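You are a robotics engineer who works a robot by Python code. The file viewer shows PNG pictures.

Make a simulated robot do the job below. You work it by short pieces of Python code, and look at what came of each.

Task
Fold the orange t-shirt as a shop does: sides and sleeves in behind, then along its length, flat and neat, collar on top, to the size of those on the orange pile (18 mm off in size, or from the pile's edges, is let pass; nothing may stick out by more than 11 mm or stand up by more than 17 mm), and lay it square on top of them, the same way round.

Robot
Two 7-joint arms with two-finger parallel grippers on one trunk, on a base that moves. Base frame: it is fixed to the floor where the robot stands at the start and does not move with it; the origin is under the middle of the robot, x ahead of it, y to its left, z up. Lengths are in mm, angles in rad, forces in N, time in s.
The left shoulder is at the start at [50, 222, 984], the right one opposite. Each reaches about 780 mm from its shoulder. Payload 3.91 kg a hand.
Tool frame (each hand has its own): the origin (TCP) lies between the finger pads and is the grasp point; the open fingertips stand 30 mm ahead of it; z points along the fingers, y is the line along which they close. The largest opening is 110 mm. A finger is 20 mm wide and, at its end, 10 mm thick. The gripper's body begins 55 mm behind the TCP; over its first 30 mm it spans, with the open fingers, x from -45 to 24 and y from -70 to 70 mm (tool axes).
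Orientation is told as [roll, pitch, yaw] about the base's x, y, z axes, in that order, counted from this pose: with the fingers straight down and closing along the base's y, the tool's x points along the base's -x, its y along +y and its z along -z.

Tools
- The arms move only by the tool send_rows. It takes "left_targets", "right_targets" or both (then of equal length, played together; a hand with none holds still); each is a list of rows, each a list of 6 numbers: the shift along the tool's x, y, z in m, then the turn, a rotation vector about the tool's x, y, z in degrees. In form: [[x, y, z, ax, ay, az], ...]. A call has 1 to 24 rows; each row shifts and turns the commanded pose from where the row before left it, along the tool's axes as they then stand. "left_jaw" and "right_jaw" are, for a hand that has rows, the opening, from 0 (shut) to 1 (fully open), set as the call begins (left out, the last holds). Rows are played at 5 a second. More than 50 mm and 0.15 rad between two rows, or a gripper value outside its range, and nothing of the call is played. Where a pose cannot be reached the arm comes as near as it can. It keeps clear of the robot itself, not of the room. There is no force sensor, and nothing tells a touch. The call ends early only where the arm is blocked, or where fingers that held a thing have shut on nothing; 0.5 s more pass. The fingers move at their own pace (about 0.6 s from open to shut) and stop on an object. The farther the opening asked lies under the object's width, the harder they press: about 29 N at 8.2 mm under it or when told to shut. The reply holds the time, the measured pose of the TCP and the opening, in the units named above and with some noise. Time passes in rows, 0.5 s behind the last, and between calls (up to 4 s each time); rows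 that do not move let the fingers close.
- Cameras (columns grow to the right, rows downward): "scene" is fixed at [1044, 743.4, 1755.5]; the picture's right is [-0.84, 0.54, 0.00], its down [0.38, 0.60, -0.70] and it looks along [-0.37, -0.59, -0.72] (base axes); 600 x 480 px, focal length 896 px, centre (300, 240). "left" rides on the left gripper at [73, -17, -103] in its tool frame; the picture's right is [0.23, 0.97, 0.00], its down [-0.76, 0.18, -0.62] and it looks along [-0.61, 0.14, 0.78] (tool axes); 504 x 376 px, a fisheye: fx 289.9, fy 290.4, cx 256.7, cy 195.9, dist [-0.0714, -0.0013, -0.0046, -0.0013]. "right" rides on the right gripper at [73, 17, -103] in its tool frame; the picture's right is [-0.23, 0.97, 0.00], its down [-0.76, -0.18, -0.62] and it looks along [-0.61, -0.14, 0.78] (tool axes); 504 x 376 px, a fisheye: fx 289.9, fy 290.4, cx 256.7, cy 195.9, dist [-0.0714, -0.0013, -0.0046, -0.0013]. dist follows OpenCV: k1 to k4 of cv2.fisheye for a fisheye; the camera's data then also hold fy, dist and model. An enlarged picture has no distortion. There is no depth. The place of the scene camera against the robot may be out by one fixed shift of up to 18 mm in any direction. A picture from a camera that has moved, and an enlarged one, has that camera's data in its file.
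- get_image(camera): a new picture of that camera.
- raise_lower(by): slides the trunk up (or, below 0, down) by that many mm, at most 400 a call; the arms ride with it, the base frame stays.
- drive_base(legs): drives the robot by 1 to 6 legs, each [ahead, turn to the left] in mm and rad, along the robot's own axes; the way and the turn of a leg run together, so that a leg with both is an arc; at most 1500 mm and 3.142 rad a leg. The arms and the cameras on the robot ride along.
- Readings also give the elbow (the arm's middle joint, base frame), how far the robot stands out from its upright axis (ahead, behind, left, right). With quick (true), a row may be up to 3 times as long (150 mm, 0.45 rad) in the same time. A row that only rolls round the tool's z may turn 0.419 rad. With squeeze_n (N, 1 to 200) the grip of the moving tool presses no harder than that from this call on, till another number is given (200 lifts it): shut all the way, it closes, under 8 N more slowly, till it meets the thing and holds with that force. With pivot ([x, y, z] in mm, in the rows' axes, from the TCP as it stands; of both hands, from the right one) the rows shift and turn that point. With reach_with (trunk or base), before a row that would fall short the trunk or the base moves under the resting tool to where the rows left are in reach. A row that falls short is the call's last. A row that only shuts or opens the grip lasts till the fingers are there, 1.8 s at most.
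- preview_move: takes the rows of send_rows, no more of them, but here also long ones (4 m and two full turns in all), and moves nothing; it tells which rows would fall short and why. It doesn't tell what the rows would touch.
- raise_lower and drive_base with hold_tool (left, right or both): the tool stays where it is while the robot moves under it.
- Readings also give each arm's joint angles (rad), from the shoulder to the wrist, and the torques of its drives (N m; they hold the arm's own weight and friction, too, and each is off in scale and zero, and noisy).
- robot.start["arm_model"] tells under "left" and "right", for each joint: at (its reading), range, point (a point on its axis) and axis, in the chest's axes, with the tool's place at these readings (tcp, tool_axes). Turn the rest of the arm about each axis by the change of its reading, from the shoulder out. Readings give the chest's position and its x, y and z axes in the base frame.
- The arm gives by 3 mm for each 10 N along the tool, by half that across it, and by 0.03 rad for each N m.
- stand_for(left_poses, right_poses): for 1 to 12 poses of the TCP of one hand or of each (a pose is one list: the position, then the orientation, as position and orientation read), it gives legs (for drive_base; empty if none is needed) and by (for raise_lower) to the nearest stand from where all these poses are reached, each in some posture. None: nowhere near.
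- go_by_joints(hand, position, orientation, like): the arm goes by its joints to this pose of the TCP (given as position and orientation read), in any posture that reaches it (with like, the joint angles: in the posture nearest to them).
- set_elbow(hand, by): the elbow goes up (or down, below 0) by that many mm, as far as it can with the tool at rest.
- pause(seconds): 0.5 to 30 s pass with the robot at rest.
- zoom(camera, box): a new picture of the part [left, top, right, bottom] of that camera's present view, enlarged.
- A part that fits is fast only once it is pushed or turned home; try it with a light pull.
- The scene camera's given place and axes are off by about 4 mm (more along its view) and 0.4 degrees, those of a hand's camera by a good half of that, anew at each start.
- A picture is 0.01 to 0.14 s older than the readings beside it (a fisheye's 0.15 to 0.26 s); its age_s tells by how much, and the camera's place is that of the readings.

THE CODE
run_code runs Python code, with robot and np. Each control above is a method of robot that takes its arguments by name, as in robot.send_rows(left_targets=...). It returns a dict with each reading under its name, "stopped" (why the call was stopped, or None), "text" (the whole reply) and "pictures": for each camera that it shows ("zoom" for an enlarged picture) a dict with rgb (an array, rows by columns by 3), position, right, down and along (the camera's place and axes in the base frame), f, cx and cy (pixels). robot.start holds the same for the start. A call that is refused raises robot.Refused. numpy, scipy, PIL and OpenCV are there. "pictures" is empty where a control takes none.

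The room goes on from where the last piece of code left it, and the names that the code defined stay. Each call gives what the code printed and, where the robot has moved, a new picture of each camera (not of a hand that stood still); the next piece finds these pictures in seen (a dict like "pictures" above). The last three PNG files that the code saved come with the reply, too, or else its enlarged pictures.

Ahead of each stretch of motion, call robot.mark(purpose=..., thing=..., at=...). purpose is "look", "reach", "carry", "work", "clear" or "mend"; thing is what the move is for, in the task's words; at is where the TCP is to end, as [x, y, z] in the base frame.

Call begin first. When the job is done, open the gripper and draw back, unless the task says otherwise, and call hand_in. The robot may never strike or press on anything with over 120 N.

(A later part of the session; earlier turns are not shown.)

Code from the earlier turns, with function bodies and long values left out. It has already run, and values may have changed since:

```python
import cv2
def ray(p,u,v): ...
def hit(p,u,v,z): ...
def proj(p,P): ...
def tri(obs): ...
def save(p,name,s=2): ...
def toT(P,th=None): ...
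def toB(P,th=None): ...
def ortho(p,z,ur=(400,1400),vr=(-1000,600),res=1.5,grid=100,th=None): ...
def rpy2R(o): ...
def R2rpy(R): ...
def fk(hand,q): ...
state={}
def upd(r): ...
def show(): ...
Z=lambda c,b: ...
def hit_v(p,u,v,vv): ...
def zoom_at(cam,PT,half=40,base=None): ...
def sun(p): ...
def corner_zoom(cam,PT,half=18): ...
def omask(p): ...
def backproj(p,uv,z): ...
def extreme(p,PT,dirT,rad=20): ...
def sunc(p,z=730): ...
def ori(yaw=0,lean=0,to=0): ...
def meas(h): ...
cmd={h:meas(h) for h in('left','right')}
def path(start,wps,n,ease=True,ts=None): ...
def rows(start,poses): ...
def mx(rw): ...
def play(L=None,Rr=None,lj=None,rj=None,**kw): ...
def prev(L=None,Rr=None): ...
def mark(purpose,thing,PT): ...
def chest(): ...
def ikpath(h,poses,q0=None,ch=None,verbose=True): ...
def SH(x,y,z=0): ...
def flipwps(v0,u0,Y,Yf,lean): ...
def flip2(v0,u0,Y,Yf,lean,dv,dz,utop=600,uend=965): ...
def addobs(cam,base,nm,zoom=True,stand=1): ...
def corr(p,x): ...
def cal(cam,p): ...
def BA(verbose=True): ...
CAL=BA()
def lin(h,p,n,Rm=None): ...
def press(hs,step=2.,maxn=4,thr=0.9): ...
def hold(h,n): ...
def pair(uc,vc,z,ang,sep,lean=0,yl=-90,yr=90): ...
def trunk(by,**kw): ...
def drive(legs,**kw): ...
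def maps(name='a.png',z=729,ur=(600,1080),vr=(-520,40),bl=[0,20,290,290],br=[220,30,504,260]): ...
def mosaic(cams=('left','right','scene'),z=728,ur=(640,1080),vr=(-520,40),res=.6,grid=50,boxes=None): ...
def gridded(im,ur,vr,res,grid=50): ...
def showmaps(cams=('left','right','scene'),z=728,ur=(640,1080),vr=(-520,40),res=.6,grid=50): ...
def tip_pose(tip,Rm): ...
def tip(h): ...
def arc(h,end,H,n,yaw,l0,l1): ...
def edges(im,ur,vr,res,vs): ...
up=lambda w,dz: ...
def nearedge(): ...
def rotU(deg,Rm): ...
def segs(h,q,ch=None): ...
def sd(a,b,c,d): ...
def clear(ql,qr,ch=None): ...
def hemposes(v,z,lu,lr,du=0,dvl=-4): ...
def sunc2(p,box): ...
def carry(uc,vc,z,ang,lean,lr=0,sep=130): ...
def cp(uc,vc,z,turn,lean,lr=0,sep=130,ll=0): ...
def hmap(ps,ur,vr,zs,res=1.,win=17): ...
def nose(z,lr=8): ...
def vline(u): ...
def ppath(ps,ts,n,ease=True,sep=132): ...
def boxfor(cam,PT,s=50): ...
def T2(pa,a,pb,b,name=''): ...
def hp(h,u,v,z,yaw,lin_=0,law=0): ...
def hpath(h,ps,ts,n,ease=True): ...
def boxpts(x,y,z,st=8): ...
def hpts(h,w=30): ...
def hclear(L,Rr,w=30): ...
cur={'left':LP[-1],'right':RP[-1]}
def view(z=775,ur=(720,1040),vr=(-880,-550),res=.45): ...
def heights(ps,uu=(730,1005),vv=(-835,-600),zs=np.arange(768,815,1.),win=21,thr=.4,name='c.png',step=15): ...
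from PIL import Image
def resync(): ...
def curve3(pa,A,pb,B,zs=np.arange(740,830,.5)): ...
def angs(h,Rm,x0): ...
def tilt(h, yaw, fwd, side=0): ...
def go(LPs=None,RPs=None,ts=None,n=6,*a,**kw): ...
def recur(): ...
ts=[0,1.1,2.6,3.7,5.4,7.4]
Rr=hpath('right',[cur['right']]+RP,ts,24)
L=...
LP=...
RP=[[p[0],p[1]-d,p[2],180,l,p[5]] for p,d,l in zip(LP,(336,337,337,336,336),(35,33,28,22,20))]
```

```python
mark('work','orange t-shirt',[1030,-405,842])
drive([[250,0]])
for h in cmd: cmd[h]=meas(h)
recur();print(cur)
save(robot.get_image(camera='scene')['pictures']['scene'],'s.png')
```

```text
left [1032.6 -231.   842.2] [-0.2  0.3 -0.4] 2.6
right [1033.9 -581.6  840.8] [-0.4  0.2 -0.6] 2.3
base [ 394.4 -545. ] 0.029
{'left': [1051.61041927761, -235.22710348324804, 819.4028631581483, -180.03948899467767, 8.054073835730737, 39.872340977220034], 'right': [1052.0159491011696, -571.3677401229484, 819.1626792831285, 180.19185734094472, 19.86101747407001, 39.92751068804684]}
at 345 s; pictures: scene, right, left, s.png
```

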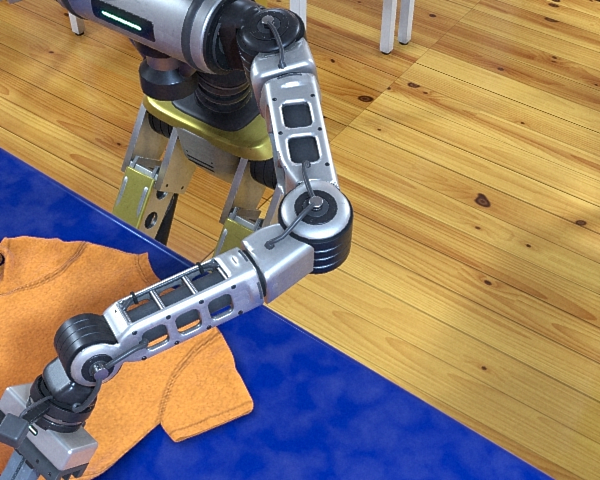

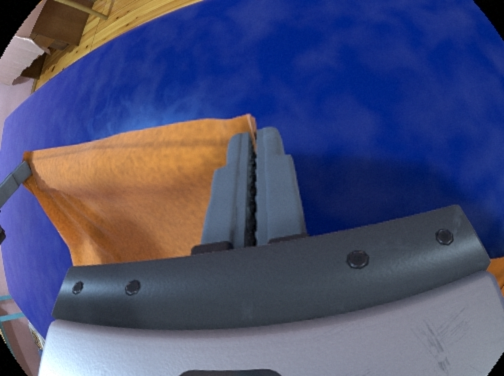

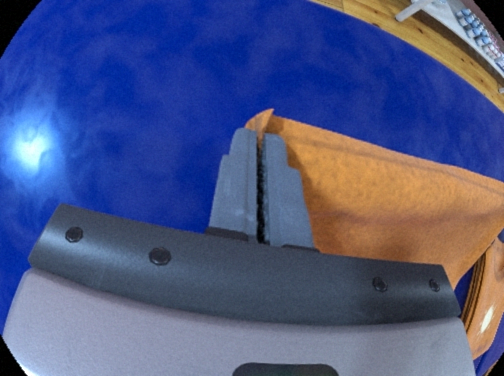

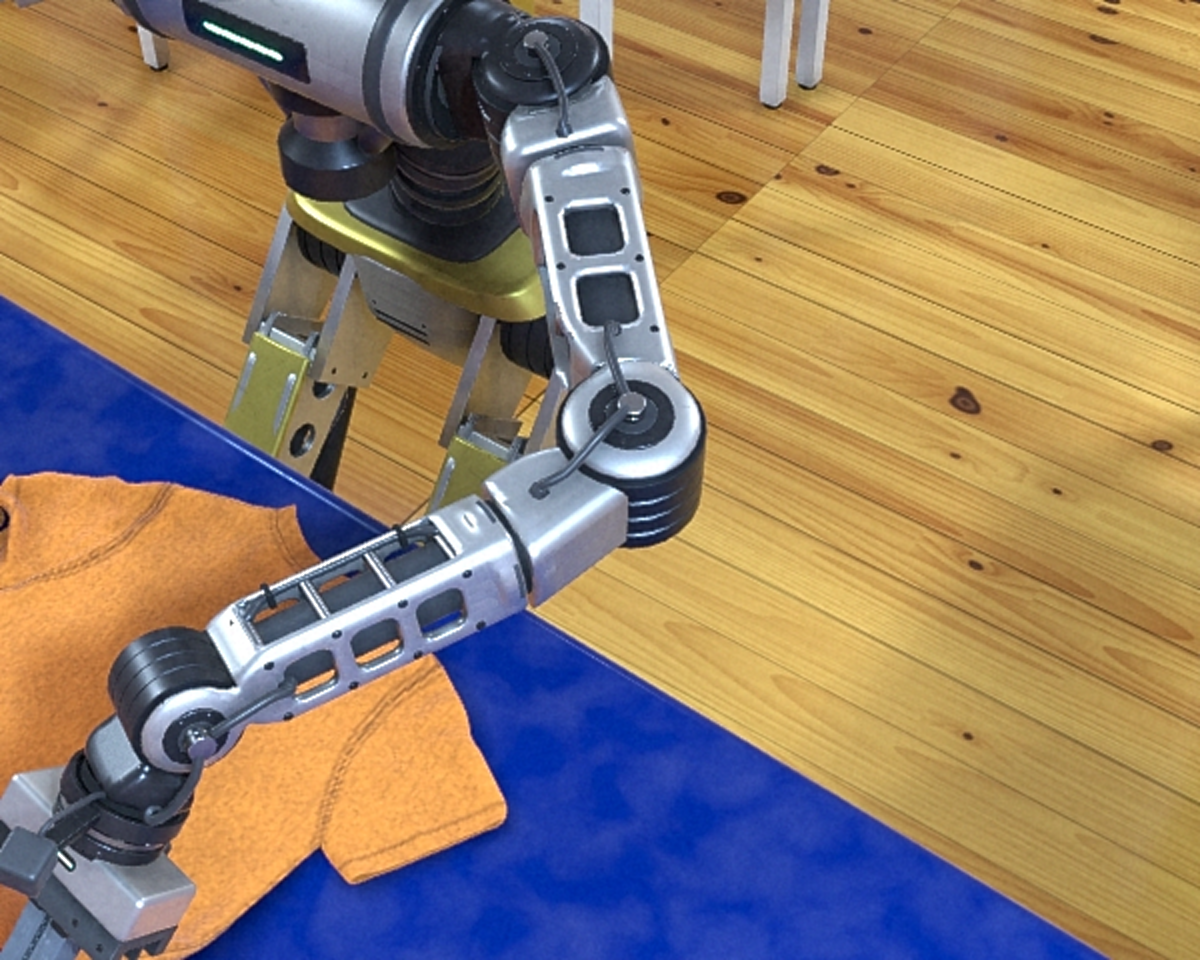

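```python
ms=showmaps(('scene',),727,(560,1060),(-720,-80),.6,50)
save(Z('scene',[0,200,280,440]),'zl.png',1)
```

```text
at 345 s; pictures: m_scene.png, zl.png
```

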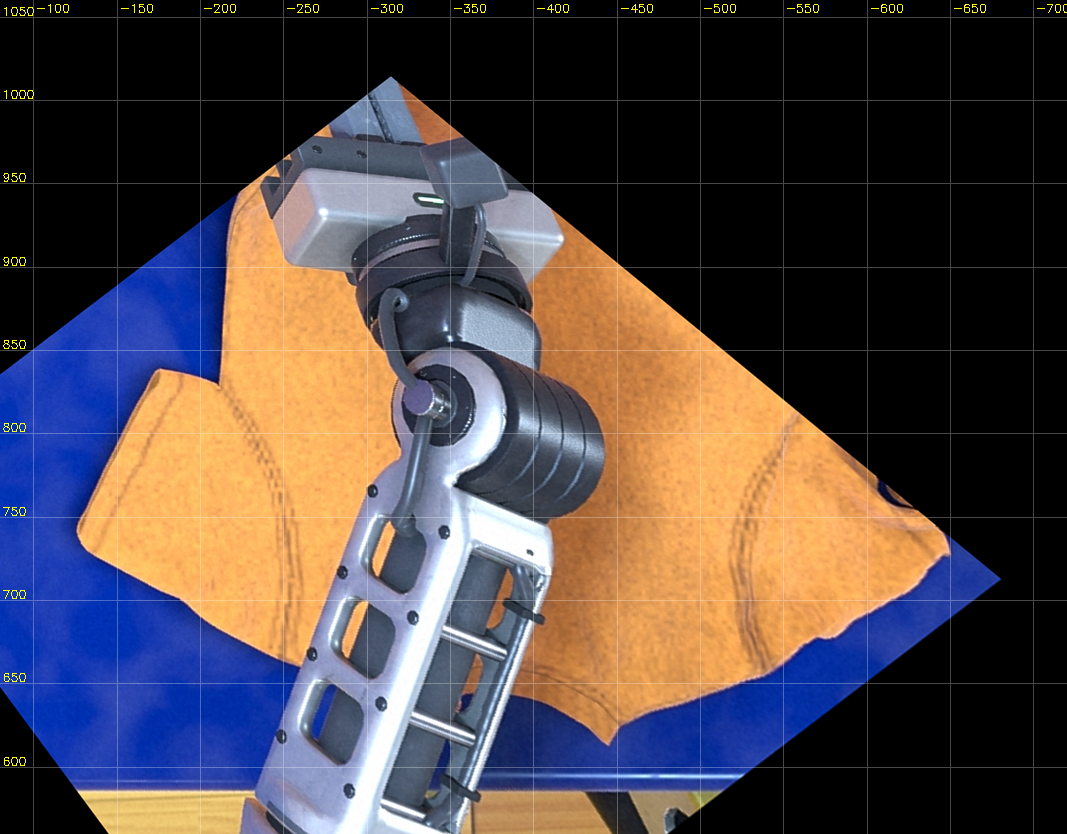

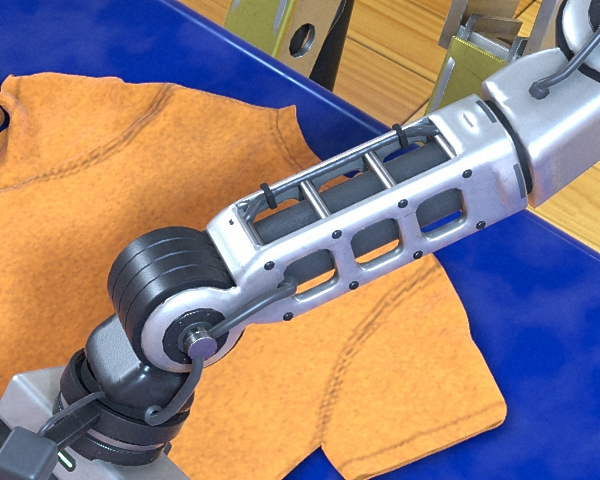

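```python
print(CAL)
s1=cal('scene',Z('scene',[0,370,130,480]))
im=cv2.resize(s1['rgb'],None,fx=2,fy=2,interpolation=cv2.INTER_CUBIC).copy()
def drawhand(im,p,h,s=2):
    P,Rm=meas(h)
    def ln(a,b,c):
        q=proj(p,toB(np.array([P+Rm@np.array(a,float),P+Rm@np.array(b,float)])))*s
        cv2.line(im,tuple(int(x) for x in q[0]),tuple(int(x) for x in q[1]),c,1,cv2.LINE_AA)
    ln((10,0,30),(10,0,-55),(255,0,0));ln((-10,0,30),(-10,0,-55),(0,255,0))
    for z in(-55,-85):
        c=[(24,-70,z),(24,70,z),(-45,70,z),(-45,-70,z)]
        for i in range(4): ln(c[i],c[(i+1)%4],(255,255,0))
    cy=-17 if h=='left' else 17
    ln((68,cy,-103),(78,cy,-103),(255,0,255));ln((73,cy-5,-103),(73,cy+5,-103),(255,0,255))
drawhand(im,s1,'left');Image.fromarray(im).save('zl.png')
print(state['chest position'],state['robot x, y, heading'])
```

```text
{'left': array([-0.2342224 ,  0.9119455 ,  2.89843194, -0.00084906,  0.00086881,  0.00085029]), 'right': array([-0.36995545,  0.29842149,  7.54126146, -0.00066268, -0.00136955,  0.00429637]), 'scene': array([-0.10160371,  3.8603648 , -2.16032176, -0.00133383, -0.00038383,  0.00029635])}
[561.4, -375.3, 1058.6] [558.7, -374.8, 0.382]
at 345 s; pictures: zl.png
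```

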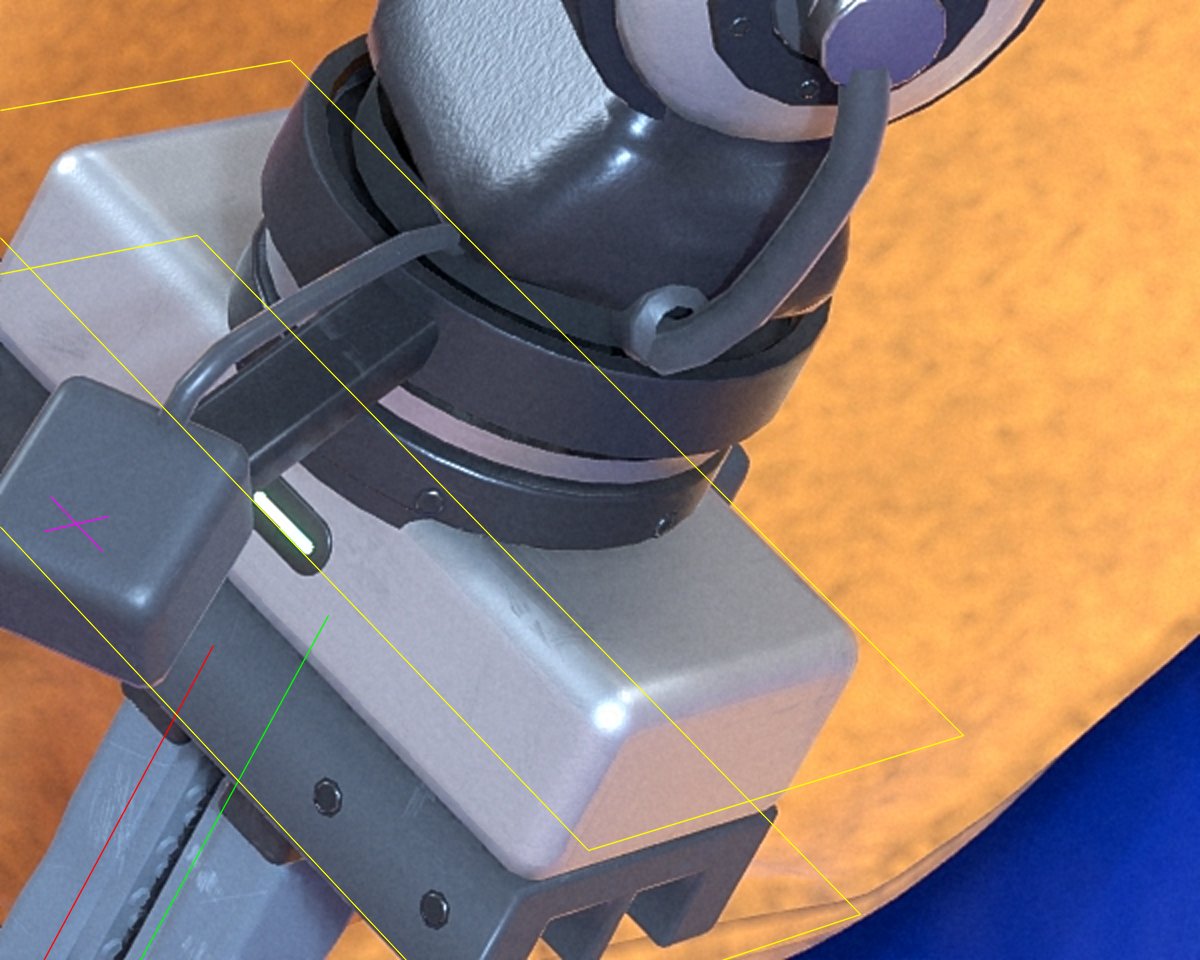

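```python
mark('work','orange t-shirt',[1052,-403,842])
trunk(-105,hold_tool='both')
for h in cmd: cmd[h]=meas(h)
recur();print(cur, state['trunk travel left (down, up)'])
LP=[[1078,-235,780,-180,6,42],[1092,-235,737,-180,4,42]]
RP=[[1078,-571,780,180,12,42],[1092,-571,737,180,6,42]]
r=go(LP,RP,None,7,lj=0,rj=0,purpose='work',thing='orange t-shirt')
ms=showmaps(('scene',),727,(560,1060),(-720,-80),.6,50)
view(728,(950,1160),(-640,-180),.55)
```

```text
left [1032.9 -231.3  842.8] [ 0.3 -0.2  0.6] 2.6
right [1034.5 -581.3  841.2] [0.6 0.3 0.4] 2.3
{'left': [1051.9510718605613, -235.4593873994551, 820.0028631581482, -180.03948899467767, 8.054073835730737, 39.872340977220034], 'right': [1052.644845634351, -571.0153264074877, 819.5782254193352, 180.19199594882394, 19.975608392653356, 39.927102707300044]} [-196.0, 287.0]
left max step (np.float64(17.3), np.float64(0.017)) right max step (np.float64(17.0), np.float64(0.049)) hand clearance 211
every row is in reach
left T [1071.3 -232.4  759. ] err [-0.7  0.5 -0.2] ang 0.44 w 2.6 tq [14.28, 1.68, 5.85, 1.42, -0.26, 0.52, 0.0]
right T [1071.  -573.6  759.3] err [-1.1  0.5  0.1] ang 0.18 w 2.3 tq [14.88, 0.1, 7.03, -1.84, -0.73, 0.16, -0.06]
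at 350 s; pictures: scene, right, left, m_scene.png, c.png
```

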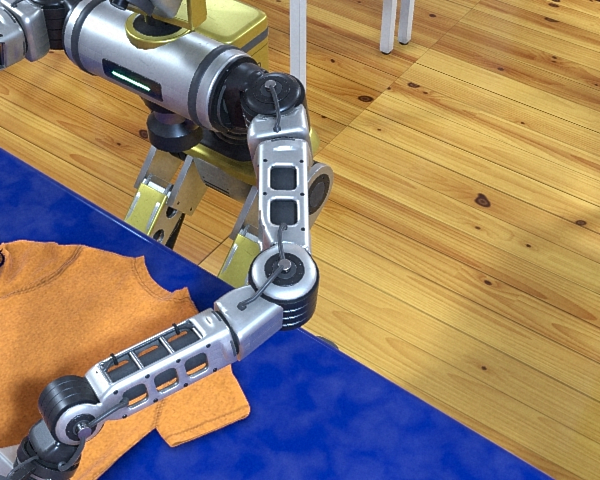

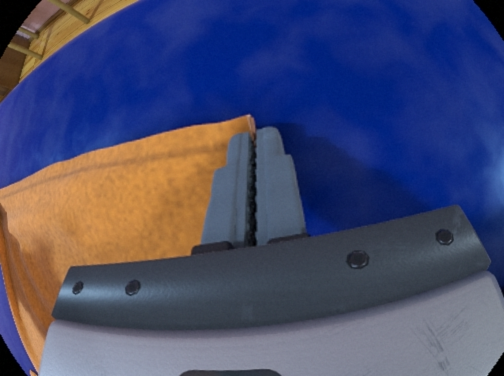

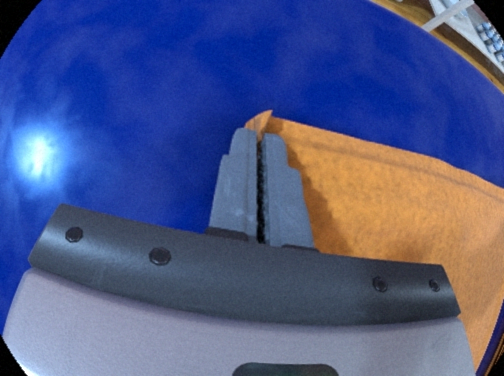

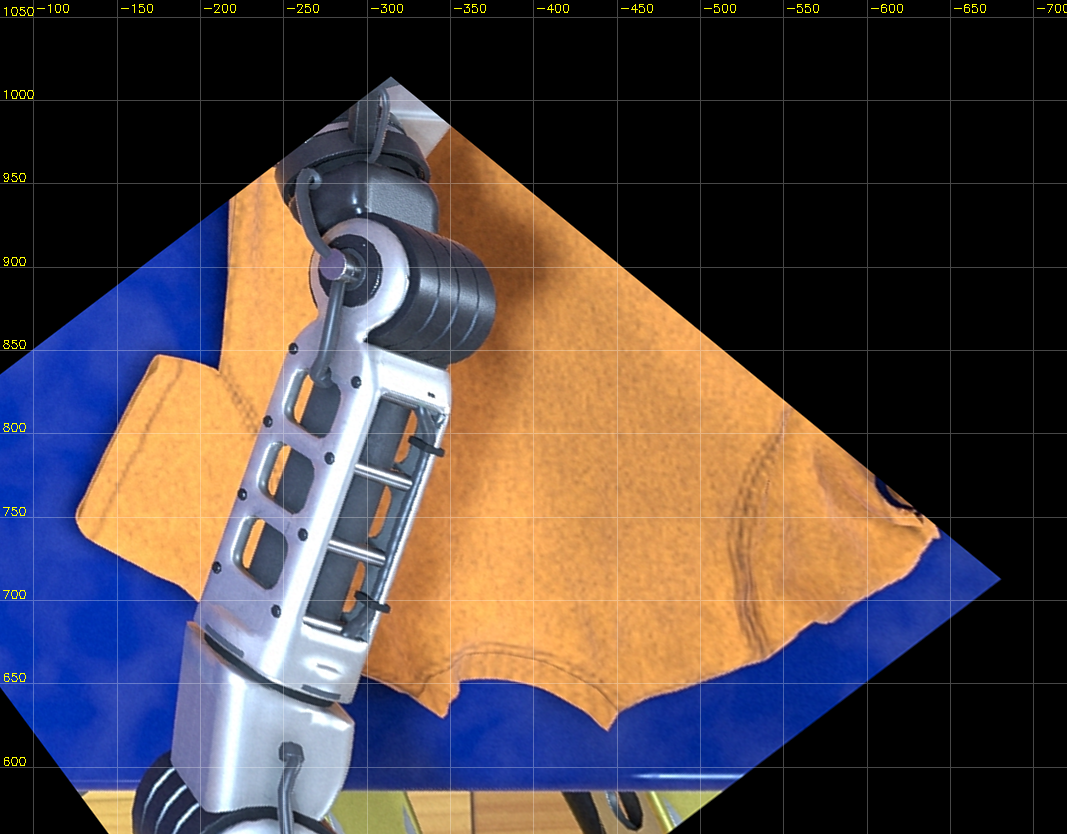

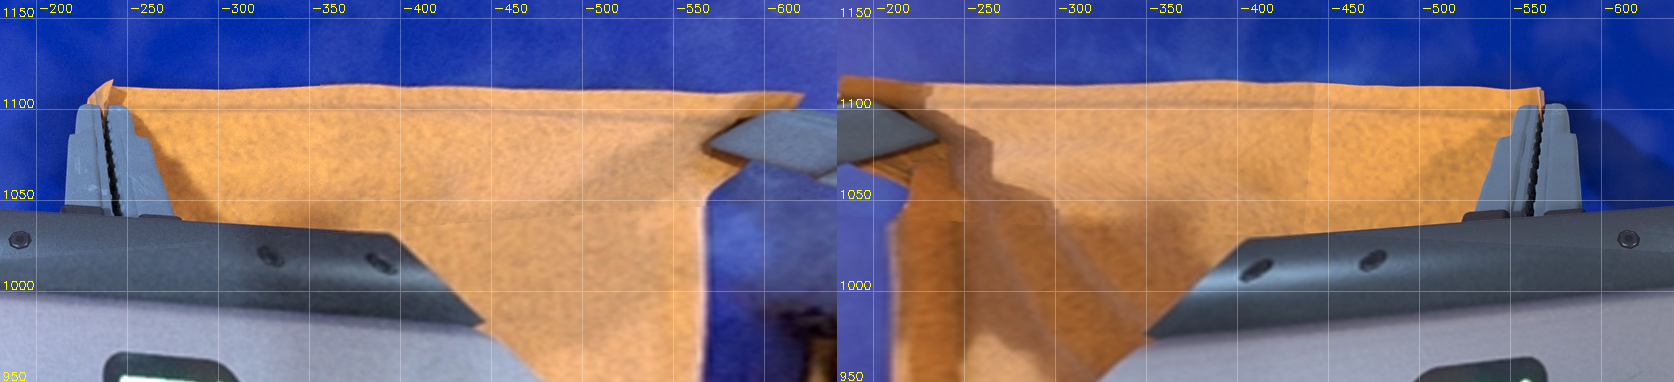

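```python
LP=[[1086,-258,770,-183,0,41],[1071,-318,779,-191,-6,39],[1058,-356,742,-197,-8,37]]
r=go(LP,None,None,9,lj=0,purpose='work',thing='left side of the orange t-shirt')
ms=showmaps(('scene',),727,(560,1060),(-720,-80),.6,50)
view(730,(900,1160),(-640,-180),.55)
```

```text
left max step (np.float64(33.0), np.float64(0.09)) hand clearance 69
every row is in reach
left T [1039.9 -359.7  765.1] err [-0.2  0.5 -0.6] ang 0.19 w 2.6 tq [15.31, 0.76, 6.49, 0.87, -0.38, 0.21, 0.0]
at 352 s; pictures: scene, left, m_scene.png, c.png
```

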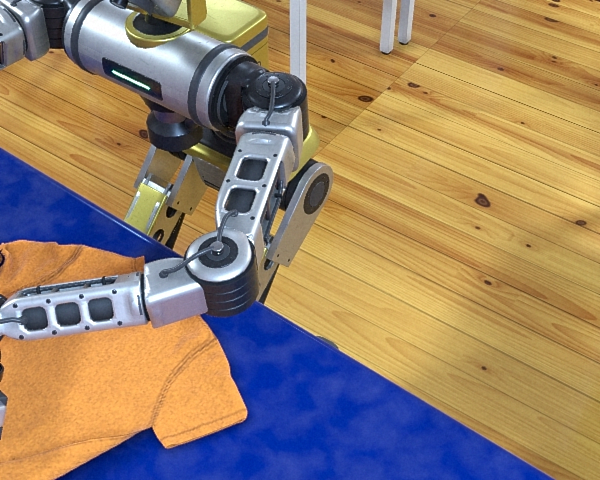

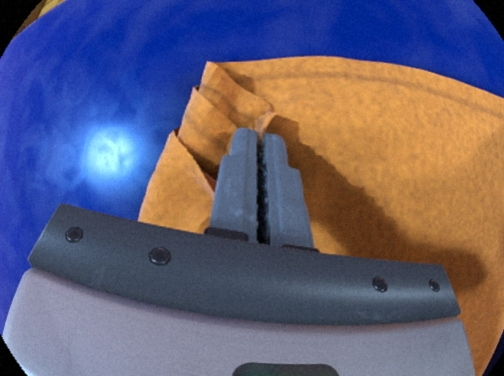

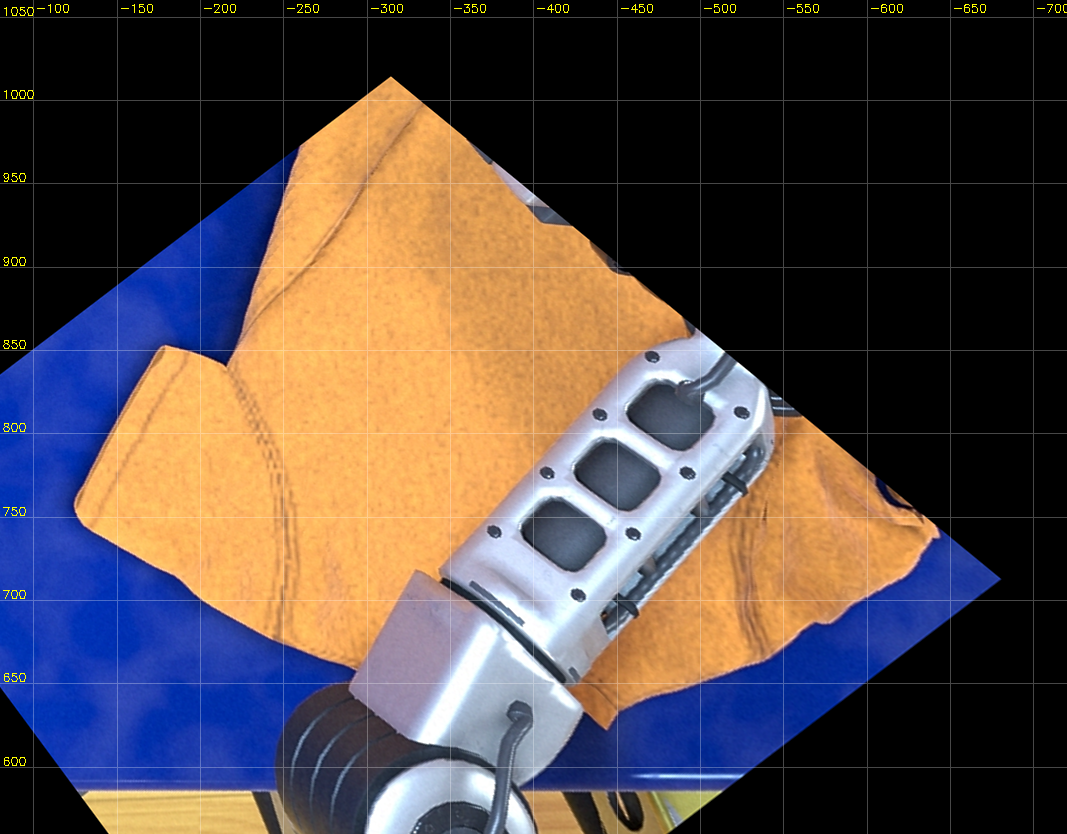

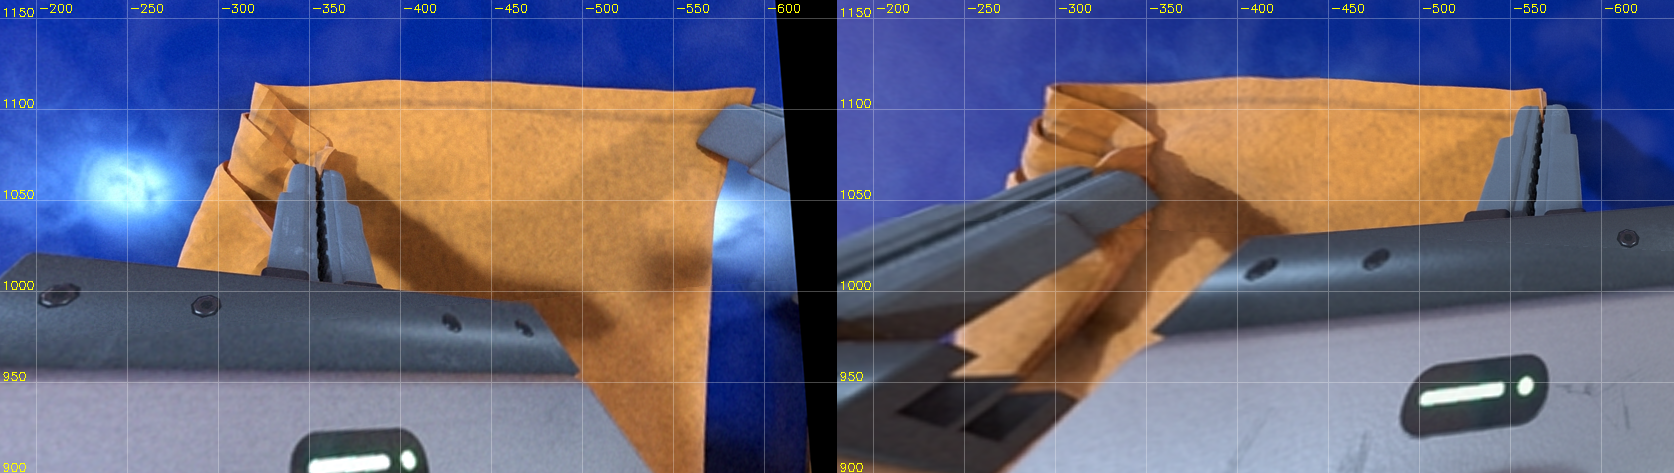

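```python
save(cal('left',Z('left',[140,45,310,215])),'zl.png')
save(cal('right',Z('right',[20,120,170,290])),'zr.png')
```

```text
at 352 s; pictures: zl.png, zr.png
```

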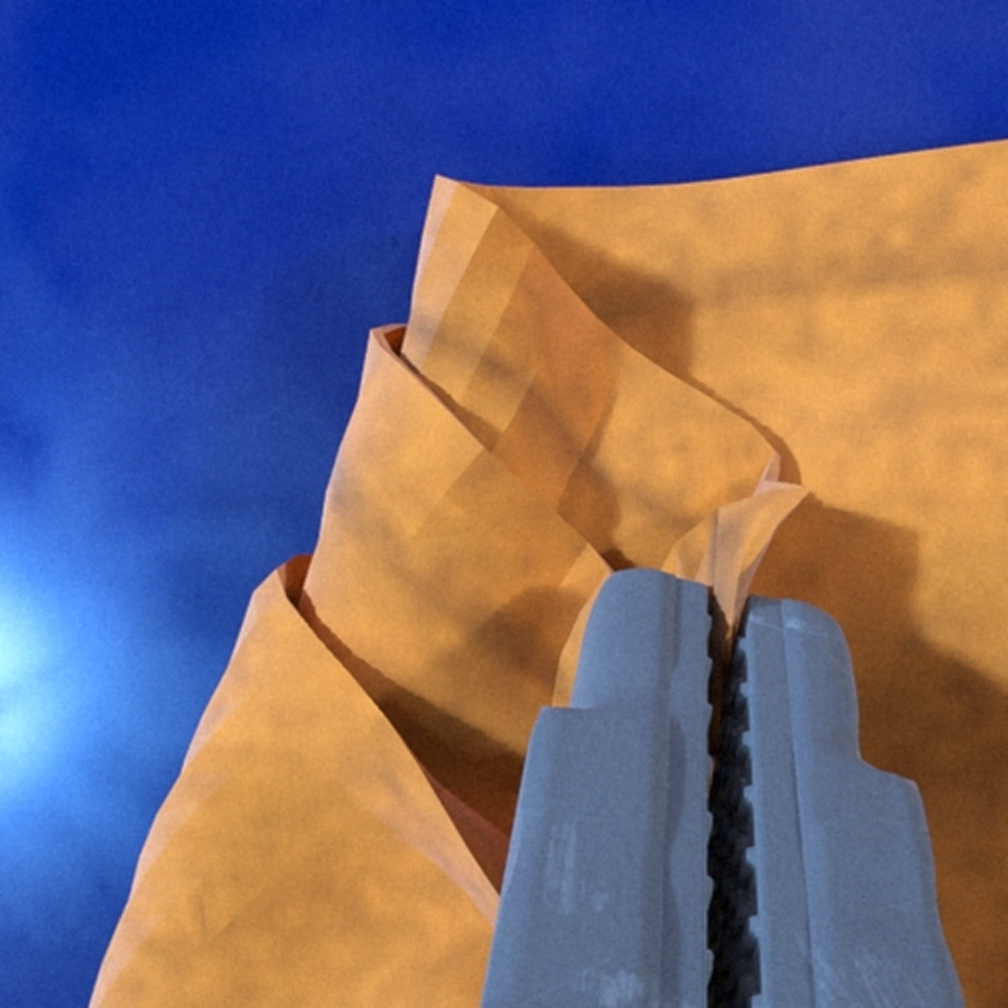

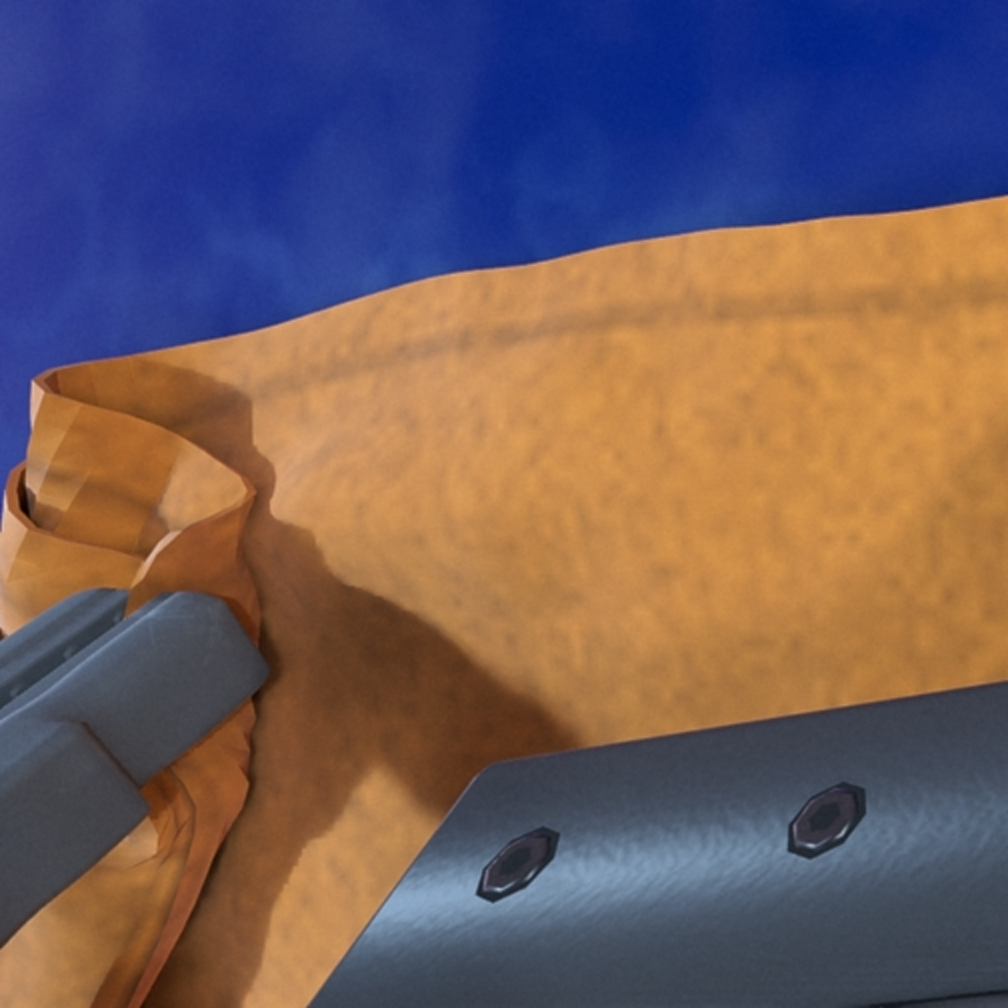

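```python
r=go([[1058,-356,742,-197,-8,37],[1048,-357,775,-195,-6,35]],None,[0,1,3],5,lj=15,purpose='clear',thing='left side of the orange t-shirt')
r=go([[930,-270,820,-188,0,25],[740,-150,800,-180,0,5]],None,None,12,lj=36,purpose='reach',thing='left sleeve of the orange t-shirt')
ms=showmaps(('left','scene'),727,(620,900),(-400,-80),.4,50)
view(730,(900,1160),(-640,-180),.55)
```

```text
left max step (np.float64(15.2), np.float64(0.025)) hand clearance 69
every row is in reach
left T [1030.1 -359.8  798.6] err [-0.8  0.3 -0.8] ang 0.32 w 14.5 tq [15.84, 0.15, 6.73, 0.97, -0.39, 0.17, 0.08]
left max step (np.float64(43.0), np.float64(0.074)) hand clearance 85
every row is in reach
left T [ 736.9 -148.9  829. ] err [-0.5  1.1 -0.9] ang 0.28 w 35.6 tq [6.21, 0.47, 5.69, 0.07, 0.17, 0.03, 0.06]
at 356 s; pictures: scene, left, m_left.png, m_scene.png, c.png
```

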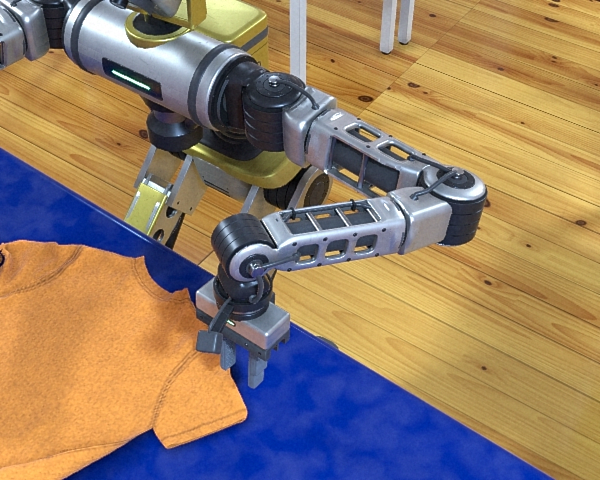

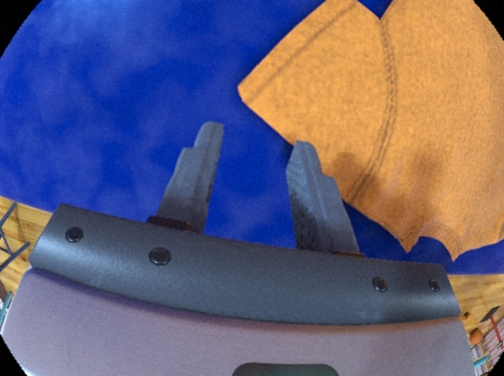

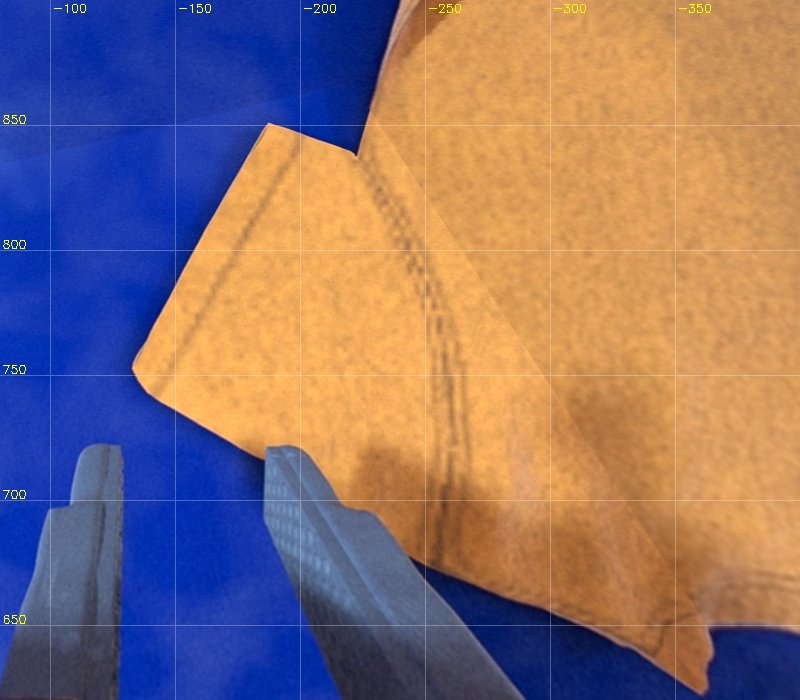

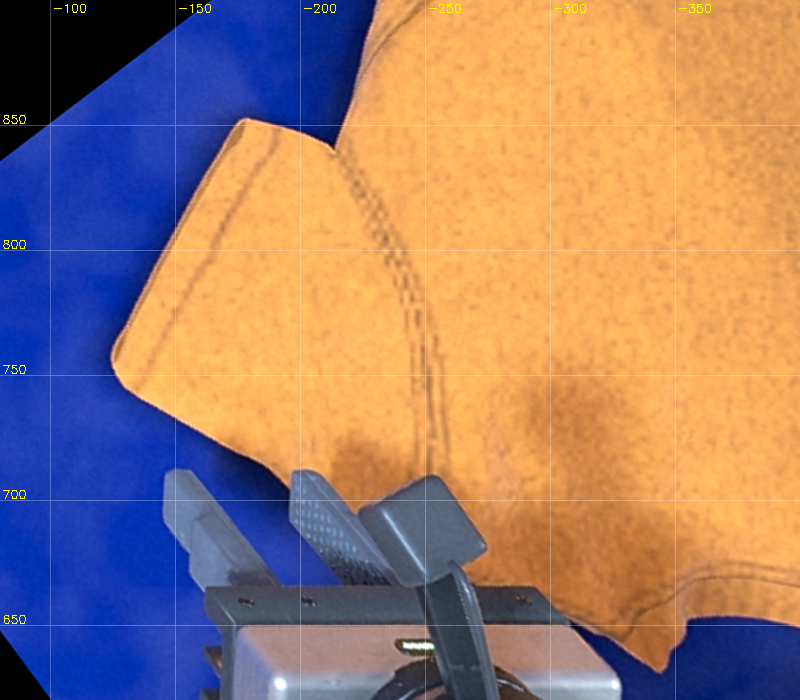

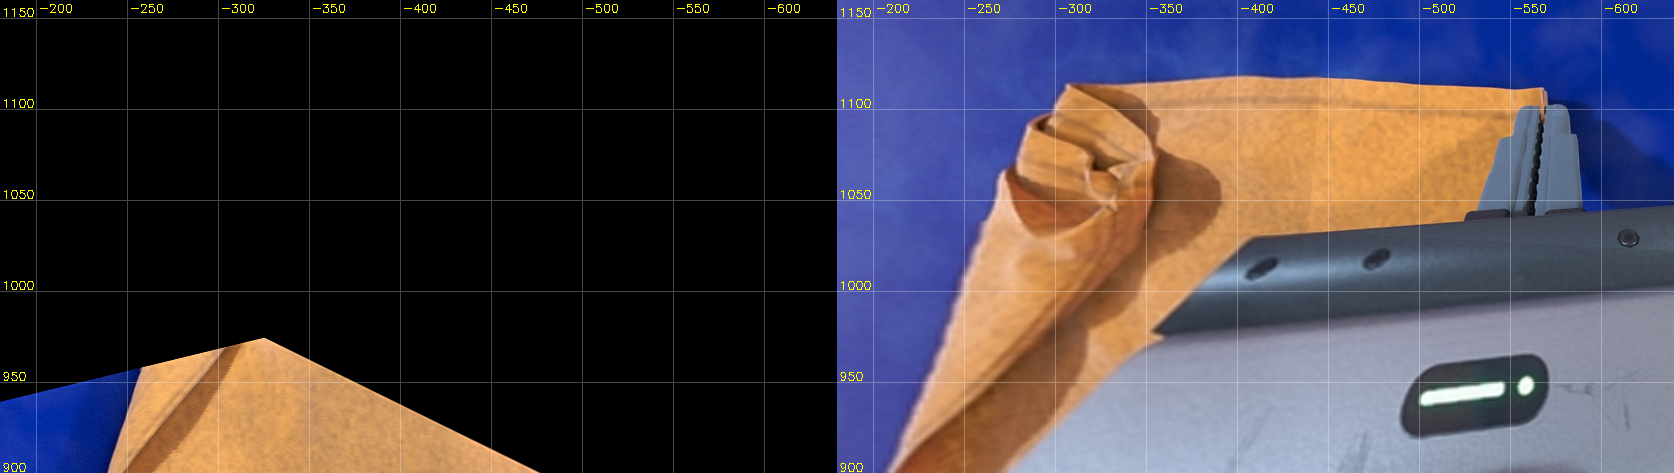

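```python
SC=np.array([-2.,-8.5,0])
_cal=cal
def cal(cam,p):
    q=_cal(cam,p)
    if cam=='scene': q['position']=np.array(q['position'])+toB(SC)
    return q
r=go([[753,-146,750,-180,0,0],[755,-145,725.6,-180,0,0]],None,[0,2,3],7,lj=34,purpose='reach',thing='left sleeve of the orange t-shirt')
if r and not r['stopped']:
    r=go([[755,-158,725.6,-180,0,0],[755,-158,725.6,-180,0,0]],None,[0,5,8],8,lj=0,purpose='work',thing='left sleeve of the orange t-shirt',ease=False,squeeze_n=7)
save(cal('left',Z('left',[170,40,370,240])),'zl.png')
save(Z('scene',[140,330,290,470]),'zr.png',1)
```

```text
left max step (np.float64(14.6), np.float64(0.027)) hand clearance 348
every row is in reach
left T [ 754.7 -144.3  754.8] err [-0.3  0.7 -0.8] ang 0.28 w 35.6 tq [7.82, 2.1, 6.04, 0.88, 0.08, -0.01, -0.05]
left max step (np.float64(4.1), np.float64(0.0)) hand clearance 337
every row is in reach
left T [ 754.9 -157.3  755.4] err [-0.1  0.7 -0.2] ang 0.46 w 2.6 tq [6.65, 1.18, 5.29, 0.56, 0.04, 0.13, 0.03]
at 361 s; pictures: scene, left, zl.png, zr.png
```

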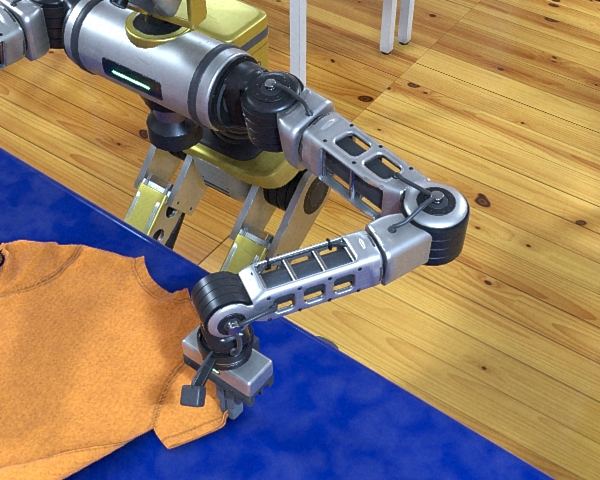

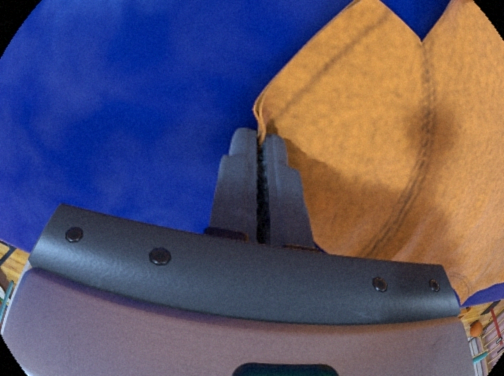

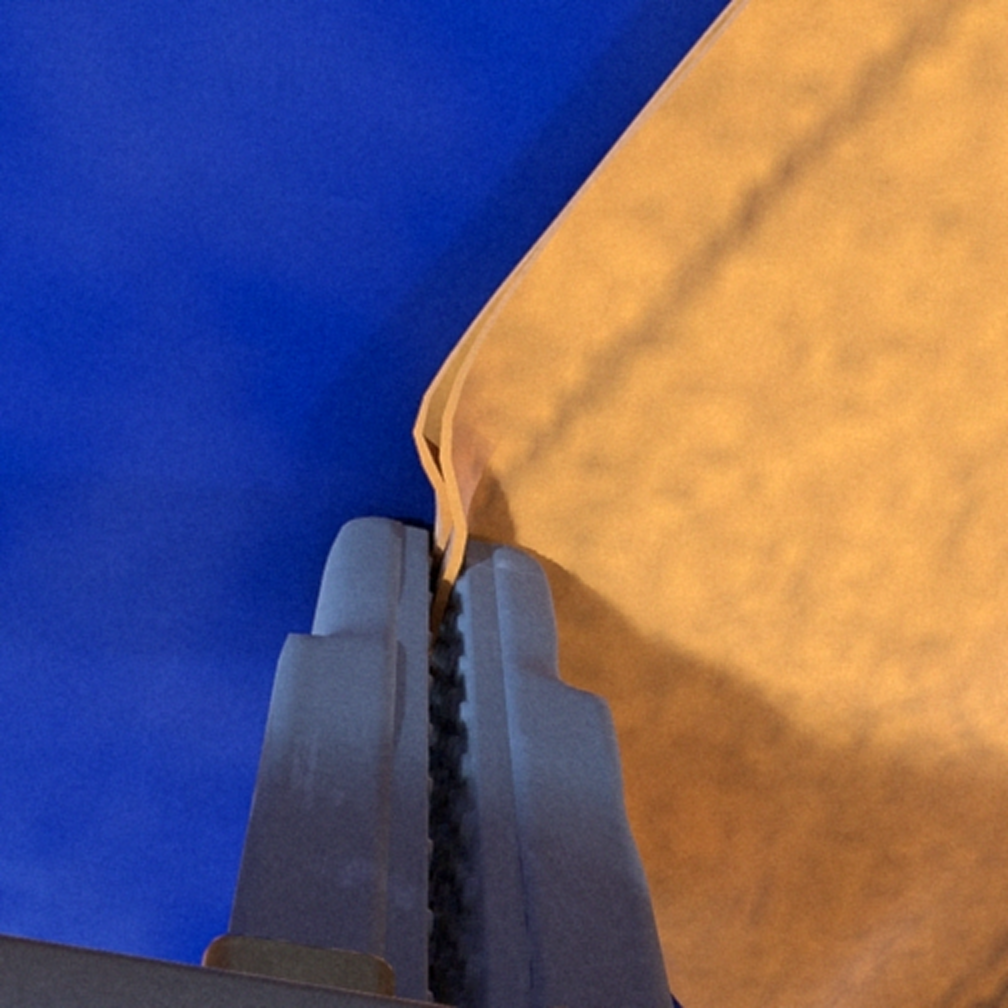

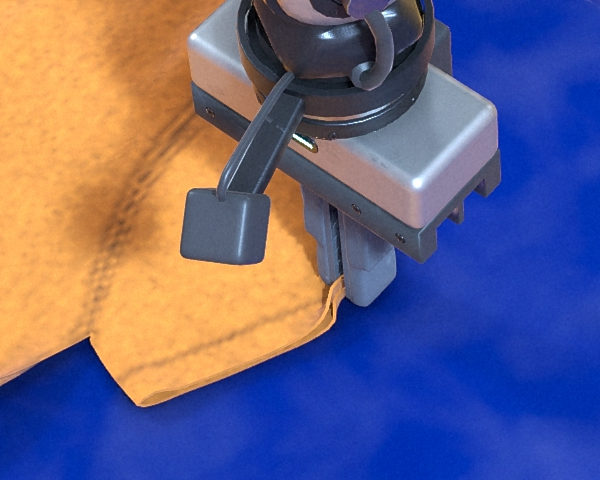

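```python
LP=[[755,-185,785,-180,8,0],[755,-260,835,-180,4,0],[755,-350,828,-180,-8,0],[755,-418,780,-180,-20,0],[755,-446,738,-180,-25,0]]
r=go(LP,None,None,15,lj=0,purpose='work',thing='left sleeve of the orange t-shirt',squeeze_n=16)
ms=showmaps(('left','scene'),730,(580,960),(-700,-220),.55,50)
view(730,(900,1160),(-640,-180),.55)
```

```text
left max step (np.float64(45.3), np.float64(0.103)) hand clearance 44
every row is in reach
left T [ 754.7 -457.7  764.3] err [-0.3  1.  -0.9] ang 0.25 w 2.6 tq [11.93, 0.88, 5.96, 0.13, 0.11, -0.33, 0.1]
at 364 s; pictures: scene, left, m_left.png, m_scene.png, c.png
```

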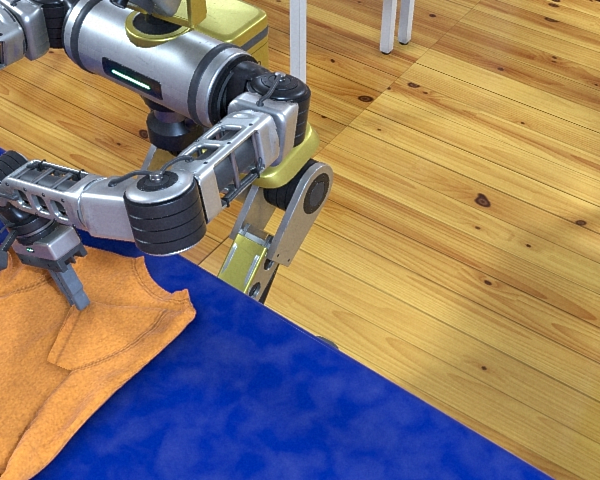

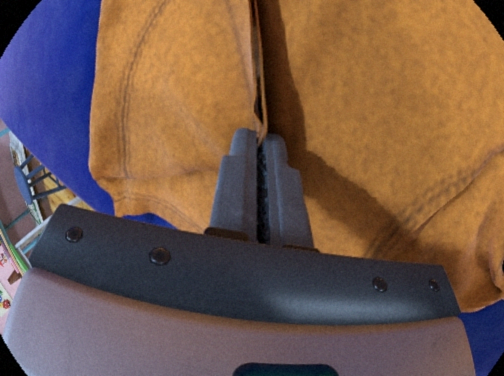

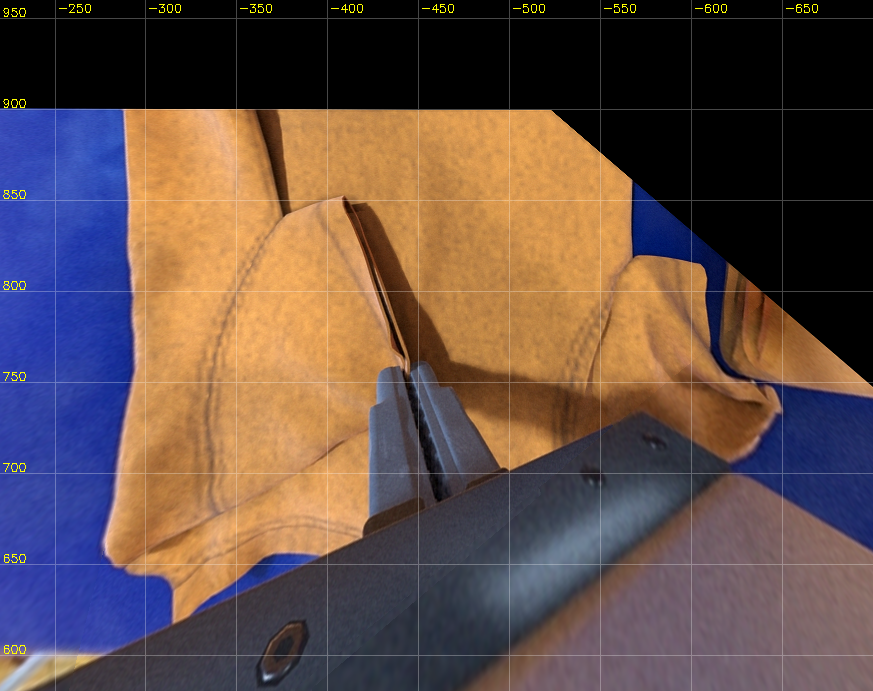

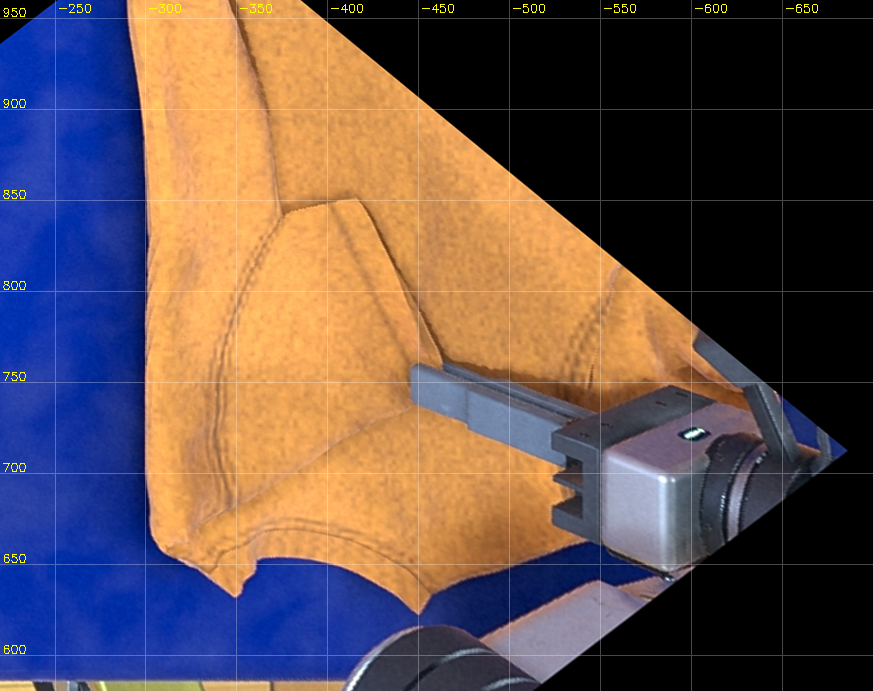

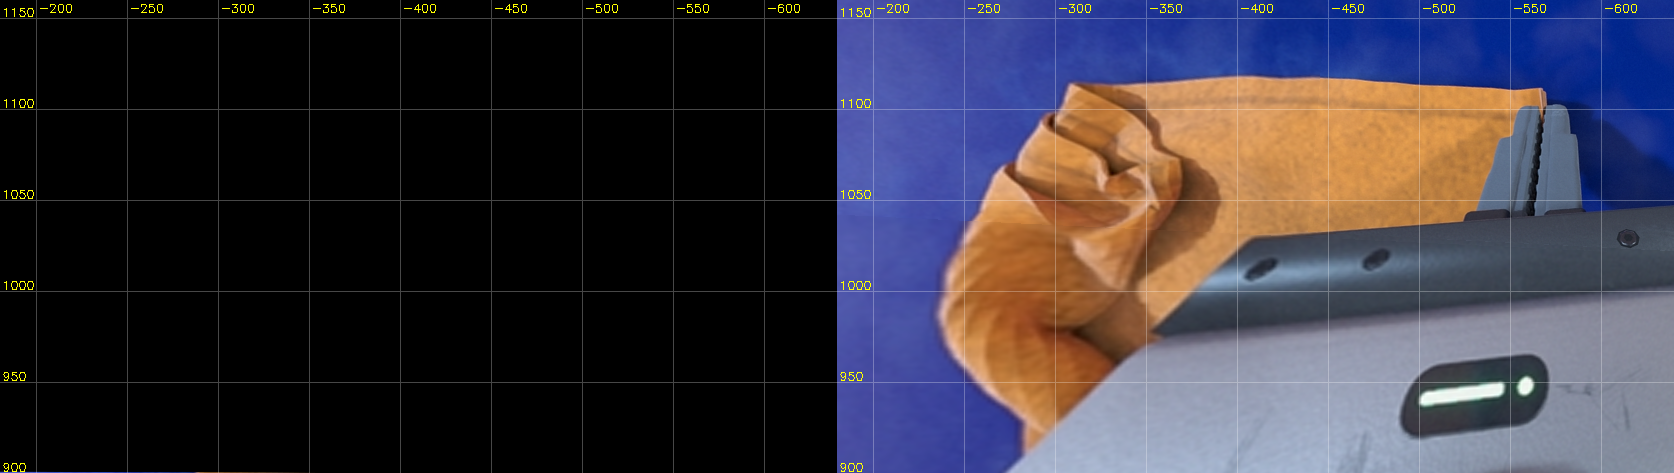

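```python
r=go([[754,-466,737,-180,-28,0]],None,None,3,lj=0,purpose='work',thing='left sleeve of the orange t-shirt')
r=go([[754,-467,738,-180,-28,0],[754,-492,748,-180,-24,0]],None,[0,1,3],5,lj=14,purpose='clear',thing='left sleeve of the orange t-shirt')
r=go([[740,-550,790,-180,-5,0],[715,-620,795,-180,12,0]],None,None,8,lj=32,purpose='reach',thing='right sleeve of the orange t-shirt')
ms=showmaps(('left','scene'),730,(580,960),(-740,-260),.55,50)
pl=cal('left',Z('left',[140,20,380,240]));save(pl,'zl.png')
```

```text
left max step (np.float64(9.3), np.float64(0.023)) hand clearance 37
every row is in reach
left T [ 753.5 -479.   762.4] err [-0.5  1.  -1.1] ang 0.12 w 2.6 tq [12.03, 1.08, 5.64, 0.02, 0.1, -0.35, 0.09]
left max step (np.float64(10.7), np.float64(0.03)) hand clearance 29
every row is in reach
left T [ 753.2 -503.6  774.3] err [-0.8  0.6 -1.1] ang 0.17 w 13.5 tq [12.1, 1.16, 6.03, -0.37, -0.01, -0.33, 0.06]
left max step (np.float64(20.3), np.float64(0.105)) hand clearance 31
every row is in reach
left T [ 713.9 -613.2  823.6] err [-1.1  0.5 -0.7] ang 0.19 w 31.7 tq [11.37, 1.15, 6.29, -0.13, 0.05, 0.24, -0.01]
at 369 s; pictures: scene, left, m_left.png, m_scene.png, zl.png
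```

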